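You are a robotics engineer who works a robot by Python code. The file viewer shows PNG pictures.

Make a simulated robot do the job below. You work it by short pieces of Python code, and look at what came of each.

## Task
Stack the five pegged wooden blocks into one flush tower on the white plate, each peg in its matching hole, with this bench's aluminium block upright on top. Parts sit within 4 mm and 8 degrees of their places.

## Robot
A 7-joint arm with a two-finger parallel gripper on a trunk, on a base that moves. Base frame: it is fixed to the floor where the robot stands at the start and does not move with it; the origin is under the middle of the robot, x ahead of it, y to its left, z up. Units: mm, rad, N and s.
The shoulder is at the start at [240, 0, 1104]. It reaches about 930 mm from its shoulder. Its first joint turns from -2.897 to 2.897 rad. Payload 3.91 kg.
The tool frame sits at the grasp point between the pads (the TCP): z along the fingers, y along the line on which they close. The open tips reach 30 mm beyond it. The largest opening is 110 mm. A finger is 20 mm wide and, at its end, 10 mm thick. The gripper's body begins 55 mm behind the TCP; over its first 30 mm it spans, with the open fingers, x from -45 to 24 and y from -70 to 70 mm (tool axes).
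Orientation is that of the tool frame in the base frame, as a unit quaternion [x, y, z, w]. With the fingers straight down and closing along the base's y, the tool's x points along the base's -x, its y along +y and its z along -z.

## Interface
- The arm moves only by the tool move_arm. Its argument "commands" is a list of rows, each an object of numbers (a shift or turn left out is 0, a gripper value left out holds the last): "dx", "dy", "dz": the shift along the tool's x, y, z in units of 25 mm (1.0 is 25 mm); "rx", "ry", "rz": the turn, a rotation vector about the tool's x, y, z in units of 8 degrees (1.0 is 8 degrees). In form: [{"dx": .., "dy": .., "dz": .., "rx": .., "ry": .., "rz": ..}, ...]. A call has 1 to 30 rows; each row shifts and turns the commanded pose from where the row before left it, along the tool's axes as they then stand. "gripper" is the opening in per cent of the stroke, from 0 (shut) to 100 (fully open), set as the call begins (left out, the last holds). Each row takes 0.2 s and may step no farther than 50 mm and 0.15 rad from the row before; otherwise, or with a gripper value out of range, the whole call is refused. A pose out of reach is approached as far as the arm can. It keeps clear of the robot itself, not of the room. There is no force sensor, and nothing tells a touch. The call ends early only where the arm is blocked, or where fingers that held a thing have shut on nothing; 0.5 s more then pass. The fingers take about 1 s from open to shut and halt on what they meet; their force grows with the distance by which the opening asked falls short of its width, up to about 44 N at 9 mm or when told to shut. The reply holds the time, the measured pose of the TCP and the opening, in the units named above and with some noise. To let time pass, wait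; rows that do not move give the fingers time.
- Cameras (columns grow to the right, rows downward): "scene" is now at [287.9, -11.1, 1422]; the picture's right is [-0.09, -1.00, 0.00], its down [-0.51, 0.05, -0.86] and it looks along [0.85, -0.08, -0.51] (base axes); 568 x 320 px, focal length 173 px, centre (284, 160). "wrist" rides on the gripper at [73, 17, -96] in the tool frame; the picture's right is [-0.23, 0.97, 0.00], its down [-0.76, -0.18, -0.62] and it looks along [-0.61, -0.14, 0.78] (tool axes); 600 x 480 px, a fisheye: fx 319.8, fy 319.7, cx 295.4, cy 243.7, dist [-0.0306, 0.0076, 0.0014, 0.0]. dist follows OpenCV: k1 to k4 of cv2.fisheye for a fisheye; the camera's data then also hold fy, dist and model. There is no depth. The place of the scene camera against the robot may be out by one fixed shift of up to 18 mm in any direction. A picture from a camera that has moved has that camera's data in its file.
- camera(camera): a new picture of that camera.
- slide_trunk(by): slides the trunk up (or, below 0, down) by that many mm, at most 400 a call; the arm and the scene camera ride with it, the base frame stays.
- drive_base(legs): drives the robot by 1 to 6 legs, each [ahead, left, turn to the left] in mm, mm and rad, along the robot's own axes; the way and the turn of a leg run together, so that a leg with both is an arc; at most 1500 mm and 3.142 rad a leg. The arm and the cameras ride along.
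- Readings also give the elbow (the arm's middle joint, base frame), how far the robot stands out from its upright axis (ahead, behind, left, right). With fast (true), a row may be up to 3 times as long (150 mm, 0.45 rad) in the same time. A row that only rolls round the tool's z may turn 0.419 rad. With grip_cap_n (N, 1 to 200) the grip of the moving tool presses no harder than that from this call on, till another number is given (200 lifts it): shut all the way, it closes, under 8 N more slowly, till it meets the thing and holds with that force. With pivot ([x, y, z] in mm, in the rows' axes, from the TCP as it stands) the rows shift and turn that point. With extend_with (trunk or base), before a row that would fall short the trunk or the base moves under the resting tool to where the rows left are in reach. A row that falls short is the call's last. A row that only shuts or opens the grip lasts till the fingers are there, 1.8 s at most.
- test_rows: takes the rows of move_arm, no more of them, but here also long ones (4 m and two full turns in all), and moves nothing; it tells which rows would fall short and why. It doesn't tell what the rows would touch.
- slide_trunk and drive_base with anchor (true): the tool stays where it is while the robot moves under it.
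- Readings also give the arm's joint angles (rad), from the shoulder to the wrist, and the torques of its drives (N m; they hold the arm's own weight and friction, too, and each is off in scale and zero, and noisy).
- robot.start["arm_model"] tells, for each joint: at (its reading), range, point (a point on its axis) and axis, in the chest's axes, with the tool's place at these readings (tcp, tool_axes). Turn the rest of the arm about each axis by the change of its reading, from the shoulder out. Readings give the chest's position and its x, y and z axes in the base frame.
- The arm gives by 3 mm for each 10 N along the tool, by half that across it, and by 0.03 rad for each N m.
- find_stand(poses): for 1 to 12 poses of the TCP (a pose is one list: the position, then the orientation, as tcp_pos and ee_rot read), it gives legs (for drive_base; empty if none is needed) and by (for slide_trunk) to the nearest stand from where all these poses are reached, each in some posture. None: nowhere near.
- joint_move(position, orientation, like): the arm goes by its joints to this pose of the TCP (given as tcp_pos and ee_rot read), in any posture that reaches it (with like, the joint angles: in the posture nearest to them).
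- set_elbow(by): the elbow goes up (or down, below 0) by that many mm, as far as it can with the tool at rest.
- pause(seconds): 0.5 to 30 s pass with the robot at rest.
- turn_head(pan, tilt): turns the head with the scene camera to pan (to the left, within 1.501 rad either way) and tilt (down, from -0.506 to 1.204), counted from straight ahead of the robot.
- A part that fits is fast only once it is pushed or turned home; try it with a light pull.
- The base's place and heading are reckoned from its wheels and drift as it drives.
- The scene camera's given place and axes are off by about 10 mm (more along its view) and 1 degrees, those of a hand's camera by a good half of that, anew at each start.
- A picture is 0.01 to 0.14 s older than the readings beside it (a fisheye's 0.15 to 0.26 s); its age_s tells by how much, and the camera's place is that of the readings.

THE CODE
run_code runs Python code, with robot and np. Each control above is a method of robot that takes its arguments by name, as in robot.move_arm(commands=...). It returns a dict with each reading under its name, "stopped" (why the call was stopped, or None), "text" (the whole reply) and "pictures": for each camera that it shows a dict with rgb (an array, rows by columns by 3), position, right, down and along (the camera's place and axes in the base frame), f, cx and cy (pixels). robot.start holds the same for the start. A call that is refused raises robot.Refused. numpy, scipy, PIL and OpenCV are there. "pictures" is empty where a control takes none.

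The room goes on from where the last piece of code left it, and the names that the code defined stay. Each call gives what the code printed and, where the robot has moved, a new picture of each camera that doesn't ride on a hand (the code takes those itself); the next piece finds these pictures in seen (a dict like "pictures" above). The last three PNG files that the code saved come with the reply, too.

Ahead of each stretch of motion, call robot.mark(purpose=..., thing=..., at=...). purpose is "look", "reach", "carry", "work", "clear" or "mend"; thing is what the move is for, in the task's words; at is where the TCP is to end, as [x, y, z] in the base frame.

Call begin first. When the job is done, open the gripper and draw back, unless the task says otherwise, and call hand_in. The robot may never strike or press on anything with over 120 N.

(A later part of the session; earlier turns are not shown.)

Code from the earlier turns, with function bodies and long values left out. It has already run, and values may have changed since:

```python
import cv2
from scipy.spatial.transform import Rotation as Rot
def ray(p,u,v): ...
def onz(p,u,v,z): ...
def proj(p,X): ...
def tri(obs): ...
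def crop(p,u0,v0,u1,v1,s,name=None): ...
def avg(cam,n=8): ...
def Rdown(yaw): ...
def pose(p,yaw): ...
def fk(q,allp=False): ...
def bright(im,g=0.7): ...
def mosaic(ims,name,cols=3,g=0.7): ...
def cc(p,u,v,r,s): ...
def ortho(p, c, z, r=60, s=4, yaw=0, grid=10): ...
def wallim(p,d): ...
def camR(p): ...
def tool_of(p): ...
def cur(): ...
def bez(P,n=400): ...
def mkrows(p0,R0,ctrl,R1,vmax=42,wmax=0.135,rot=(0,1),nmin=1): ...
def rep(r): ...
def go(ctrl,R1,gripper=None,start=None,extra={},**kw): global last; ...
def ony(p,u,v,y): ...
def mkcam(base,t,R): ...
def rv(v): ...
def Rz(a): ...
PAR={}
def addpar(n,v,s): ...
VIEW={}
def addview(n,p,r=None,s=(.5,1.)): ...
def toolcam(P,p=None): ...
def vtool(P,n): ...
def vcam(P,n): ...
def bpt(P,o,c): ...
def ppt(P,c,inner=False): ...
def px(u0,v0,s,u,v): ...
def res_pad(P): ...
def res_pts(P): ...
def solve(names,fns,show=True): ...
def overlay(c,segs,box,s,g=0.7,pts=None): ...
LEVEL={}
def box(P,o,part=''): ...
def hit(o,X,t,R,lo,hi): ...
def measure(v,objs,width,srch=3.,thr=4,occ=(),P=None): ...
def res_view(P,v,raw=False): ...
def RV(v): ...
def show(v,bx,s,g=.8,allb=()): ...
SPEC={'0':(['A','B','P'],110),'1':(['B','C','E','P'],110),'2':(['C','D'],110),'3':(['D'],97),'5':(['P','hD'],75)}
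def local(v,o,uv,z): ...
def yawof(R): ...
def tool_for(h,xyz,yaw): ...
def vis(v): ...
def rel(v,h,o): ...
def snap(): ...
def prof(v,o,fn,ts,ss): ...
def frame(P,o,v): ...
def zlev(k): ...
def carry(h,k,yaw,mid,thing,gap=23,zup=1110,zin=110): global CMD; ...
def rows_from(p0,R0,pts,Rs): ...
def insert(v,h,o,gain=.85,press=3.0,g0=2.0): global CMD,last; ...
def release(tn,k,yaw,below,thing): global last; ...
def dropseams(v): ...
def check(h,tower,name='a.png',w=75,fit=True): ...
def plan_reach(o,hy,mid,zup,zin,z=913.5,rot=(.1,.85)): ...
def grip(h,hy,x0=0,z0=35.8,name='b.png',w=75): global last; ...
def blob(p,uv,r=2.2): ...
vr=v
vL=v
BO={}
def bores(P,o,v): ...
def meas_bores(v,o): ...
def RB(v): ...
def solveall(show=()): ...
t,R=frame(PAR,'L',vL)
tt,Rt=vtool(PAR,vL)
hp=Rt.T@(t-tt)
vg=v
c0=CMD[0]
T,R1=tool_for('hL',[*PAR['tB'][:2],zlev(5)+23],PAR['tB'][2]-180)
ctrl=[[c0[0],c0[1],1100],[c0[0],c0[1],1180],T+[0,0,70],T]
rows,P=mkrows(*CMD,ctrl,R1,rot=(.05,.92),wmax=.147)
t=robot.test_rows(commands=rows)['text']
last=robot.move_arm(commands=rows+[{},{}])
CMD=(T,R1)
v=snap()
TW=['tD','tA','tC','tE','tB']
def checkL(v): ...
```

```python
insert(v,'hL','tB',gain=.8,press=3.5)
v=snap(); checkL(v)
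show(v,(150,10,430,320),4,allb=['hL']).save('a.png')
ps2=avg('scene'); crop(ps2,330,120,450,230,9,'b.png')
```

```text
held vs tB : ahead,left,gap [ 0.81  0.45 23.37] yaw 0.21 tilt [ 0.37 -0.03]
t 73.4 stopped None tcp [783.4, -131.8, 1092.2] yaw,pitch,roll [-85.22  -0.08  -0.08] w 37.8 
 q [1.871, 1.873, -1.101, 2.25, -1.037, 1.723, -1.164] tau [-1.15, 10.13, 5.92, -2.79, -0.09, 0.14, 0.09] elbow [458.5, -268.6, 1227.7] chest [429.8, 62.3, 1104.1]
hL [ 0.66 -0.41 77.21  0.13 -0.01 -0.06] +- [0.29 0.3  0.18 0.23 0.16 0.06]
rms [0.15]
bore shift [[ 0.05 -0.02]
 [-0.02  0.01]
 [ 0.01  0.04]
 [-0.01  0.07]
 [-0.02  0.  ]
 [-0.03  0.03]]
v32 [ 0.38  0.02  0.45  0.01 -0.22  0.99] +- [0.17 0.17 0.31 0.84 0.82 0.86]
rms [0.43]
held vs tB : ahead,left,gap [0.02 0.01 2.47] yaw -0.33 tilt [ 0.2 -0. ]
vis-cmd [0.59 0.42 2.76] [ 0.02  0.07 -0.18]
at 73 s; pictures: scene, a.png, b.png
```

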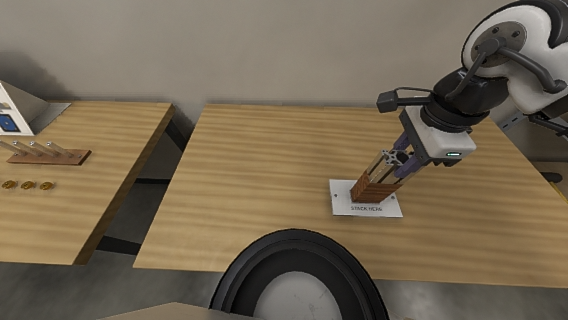

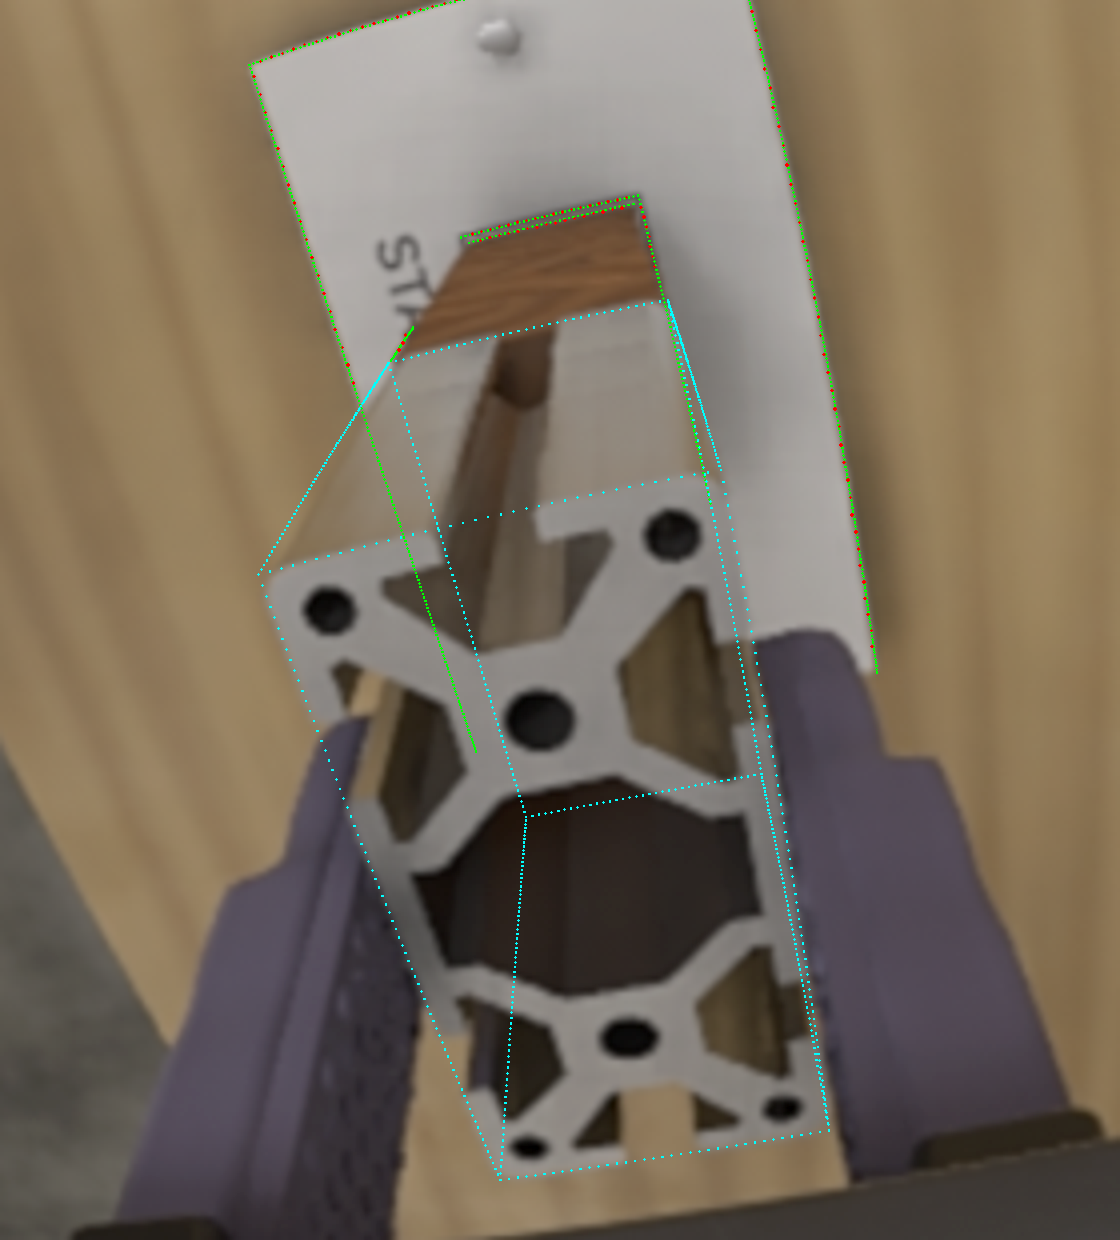

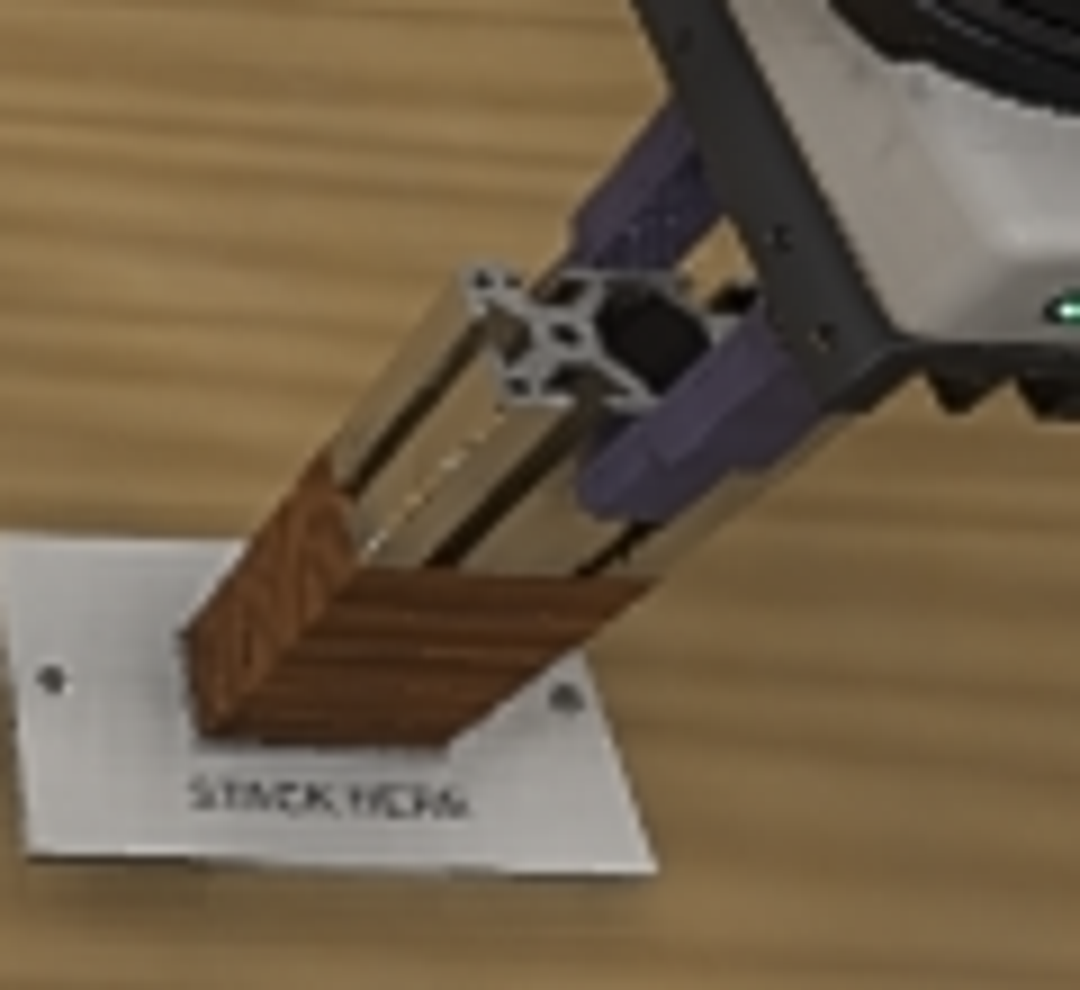

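```python
c0=CMD[0]; T=np.array([800,-15,1185.])
rows,P=mkrows(*CMD,[[c0[0],c0[1],1170],[c0[0],c0[1],1195],T],CMD[1],vmax=35); print(P.round().tolist()); t=robot.test_rows(commands=rows)['text']; print(t)
assert 'every row' in t
robot.mark(purpose='clear',thing='aluminium block',at=[float(x) for x in T])
last=robot.move_arm(commands=[{}],gripper=90); rep(last); assert last['width']>85
last=robot.move_arm(commands=rows); rep(last); CMD=(T,CMD[1])
v=snap(); LEVEL['tL']=5; addpar('tL',[*PAR['tB'][:2],PAR['tB'][2]-180],[3,3,4])
for sr in (4,2):
    measure(v,['P']+TW,99,srch=sr,thr=7,occ=['tL']); dropseams(v); solve(['v'+v],[RV(v)],show=sr==2)
for i in range(2): meas_bores(v,'tL'); solve(['tL'],[RB(v)],show=i==1)
for o in TW+['tL']: print(o,PAR[o][:2]-PAR['P'][:2],round((PAR[o][2]-PAR['P'][2]+90)%180-90,2))
bright(crop(VIEW[v]['p'],150,40,450,340,4),.85).save('a.png')
ps3=avg('scene'); crop(ps3,320,120,450,230,8,'b.png')
```

```text
[[783.0, -132.0, 1091.0], [783.0, -132.0, 1101.0], [784.0, -131.0, 1124.0], [784.0, -126.0, 1156.0], [787.0, -106.0, 1179.0], [792.0, -75.0, 1186.0], [796.0, -43.0, 1187.0], [799.0, -23.0, 1186.0], [800.0, -15.0, 1185.0]]
every row is in reach
t 74.8 stopped None tcp [783.2, -132.3, 1090.9] yaw,pitch,roll [-85.22  -0.08   0.08] w 98.8 
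 q [1.874, 1.868, -1.103, 2.257, -1.042, 1.719, -1.162] tau [-1.64, 11.19, 6.93, -3.56, -0.07, 0.21, 0.04] elbow [456.9, -269.6, 1223.3] chest [429.9, 62.3, 1104.0]
t 76.9 stopped None tcp [800.4, -14.9, 1186.0] yaw,pitch,roll [-85.3   -0.08   0.08] w 98.8 
 q [1.513, 1.941, -0.846, 2.159, -0.827, 1.888, -0.745] tau [-1.9, 10.77, 5.97, -4.6, 0.02, 0.1, 0.12] elbow [575.9, -265.3, 1255.8] chest [429.8, 62.2, 1103.8]
v33 [ 0.7   0.03  0.02 -0.86 -1.19  1.1 ] +- [0.22 0.28 0.38 0.81 0.75 0.85]
rms [1.11]
tL [ 783.4  -130.58  -85.23] +- [0.07 0.1  0.13]
rms [0.3]
tD [ 0.11 -0.2 ] 0.11
tA [-0.19 -0.34] -0.08
tC [-0.14 -0.31] -0.19
tE [-0.04 -0.5 ] -0.38
tB [ 0.36 -0.48] -0.56
tL [ 0.26 -0.32] -0.87
at 77 s; pictures: scene, a.png, b.png
```

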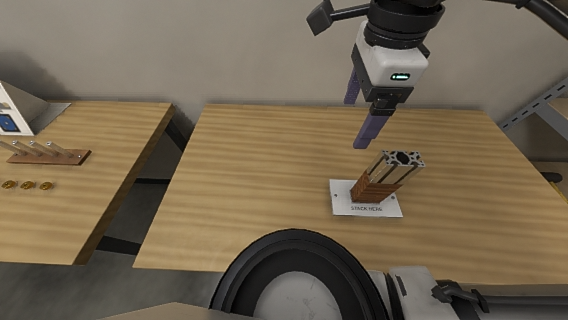

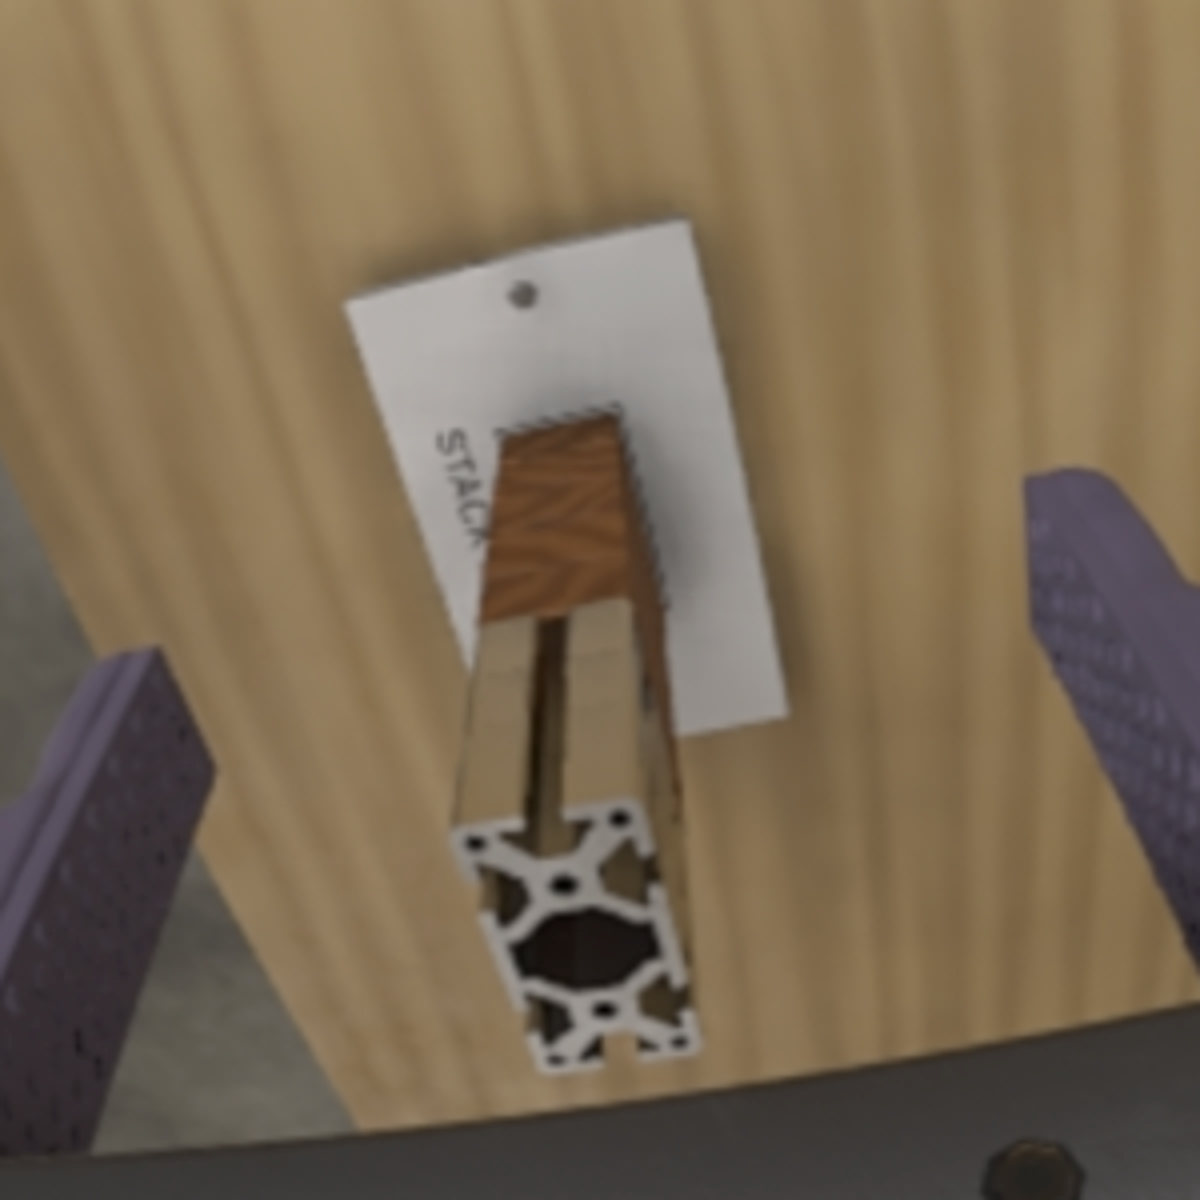

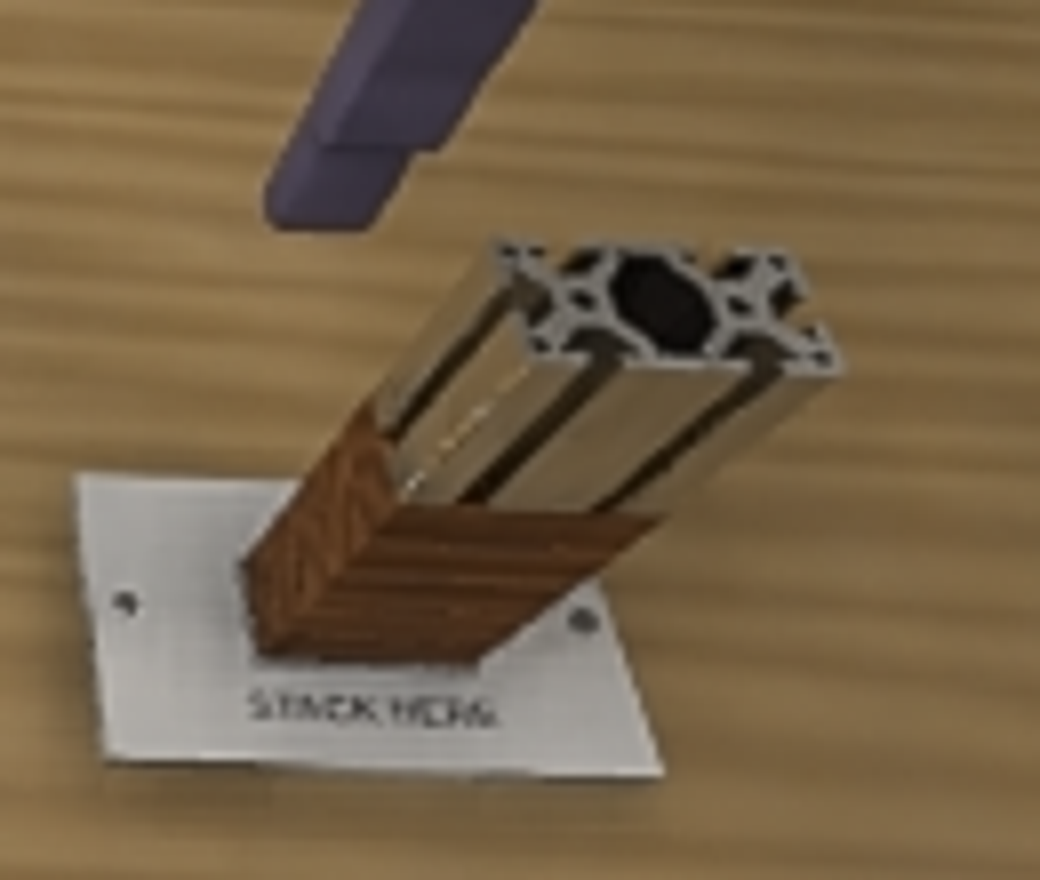

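Request:
hand_in()

```text
Handed in.
```

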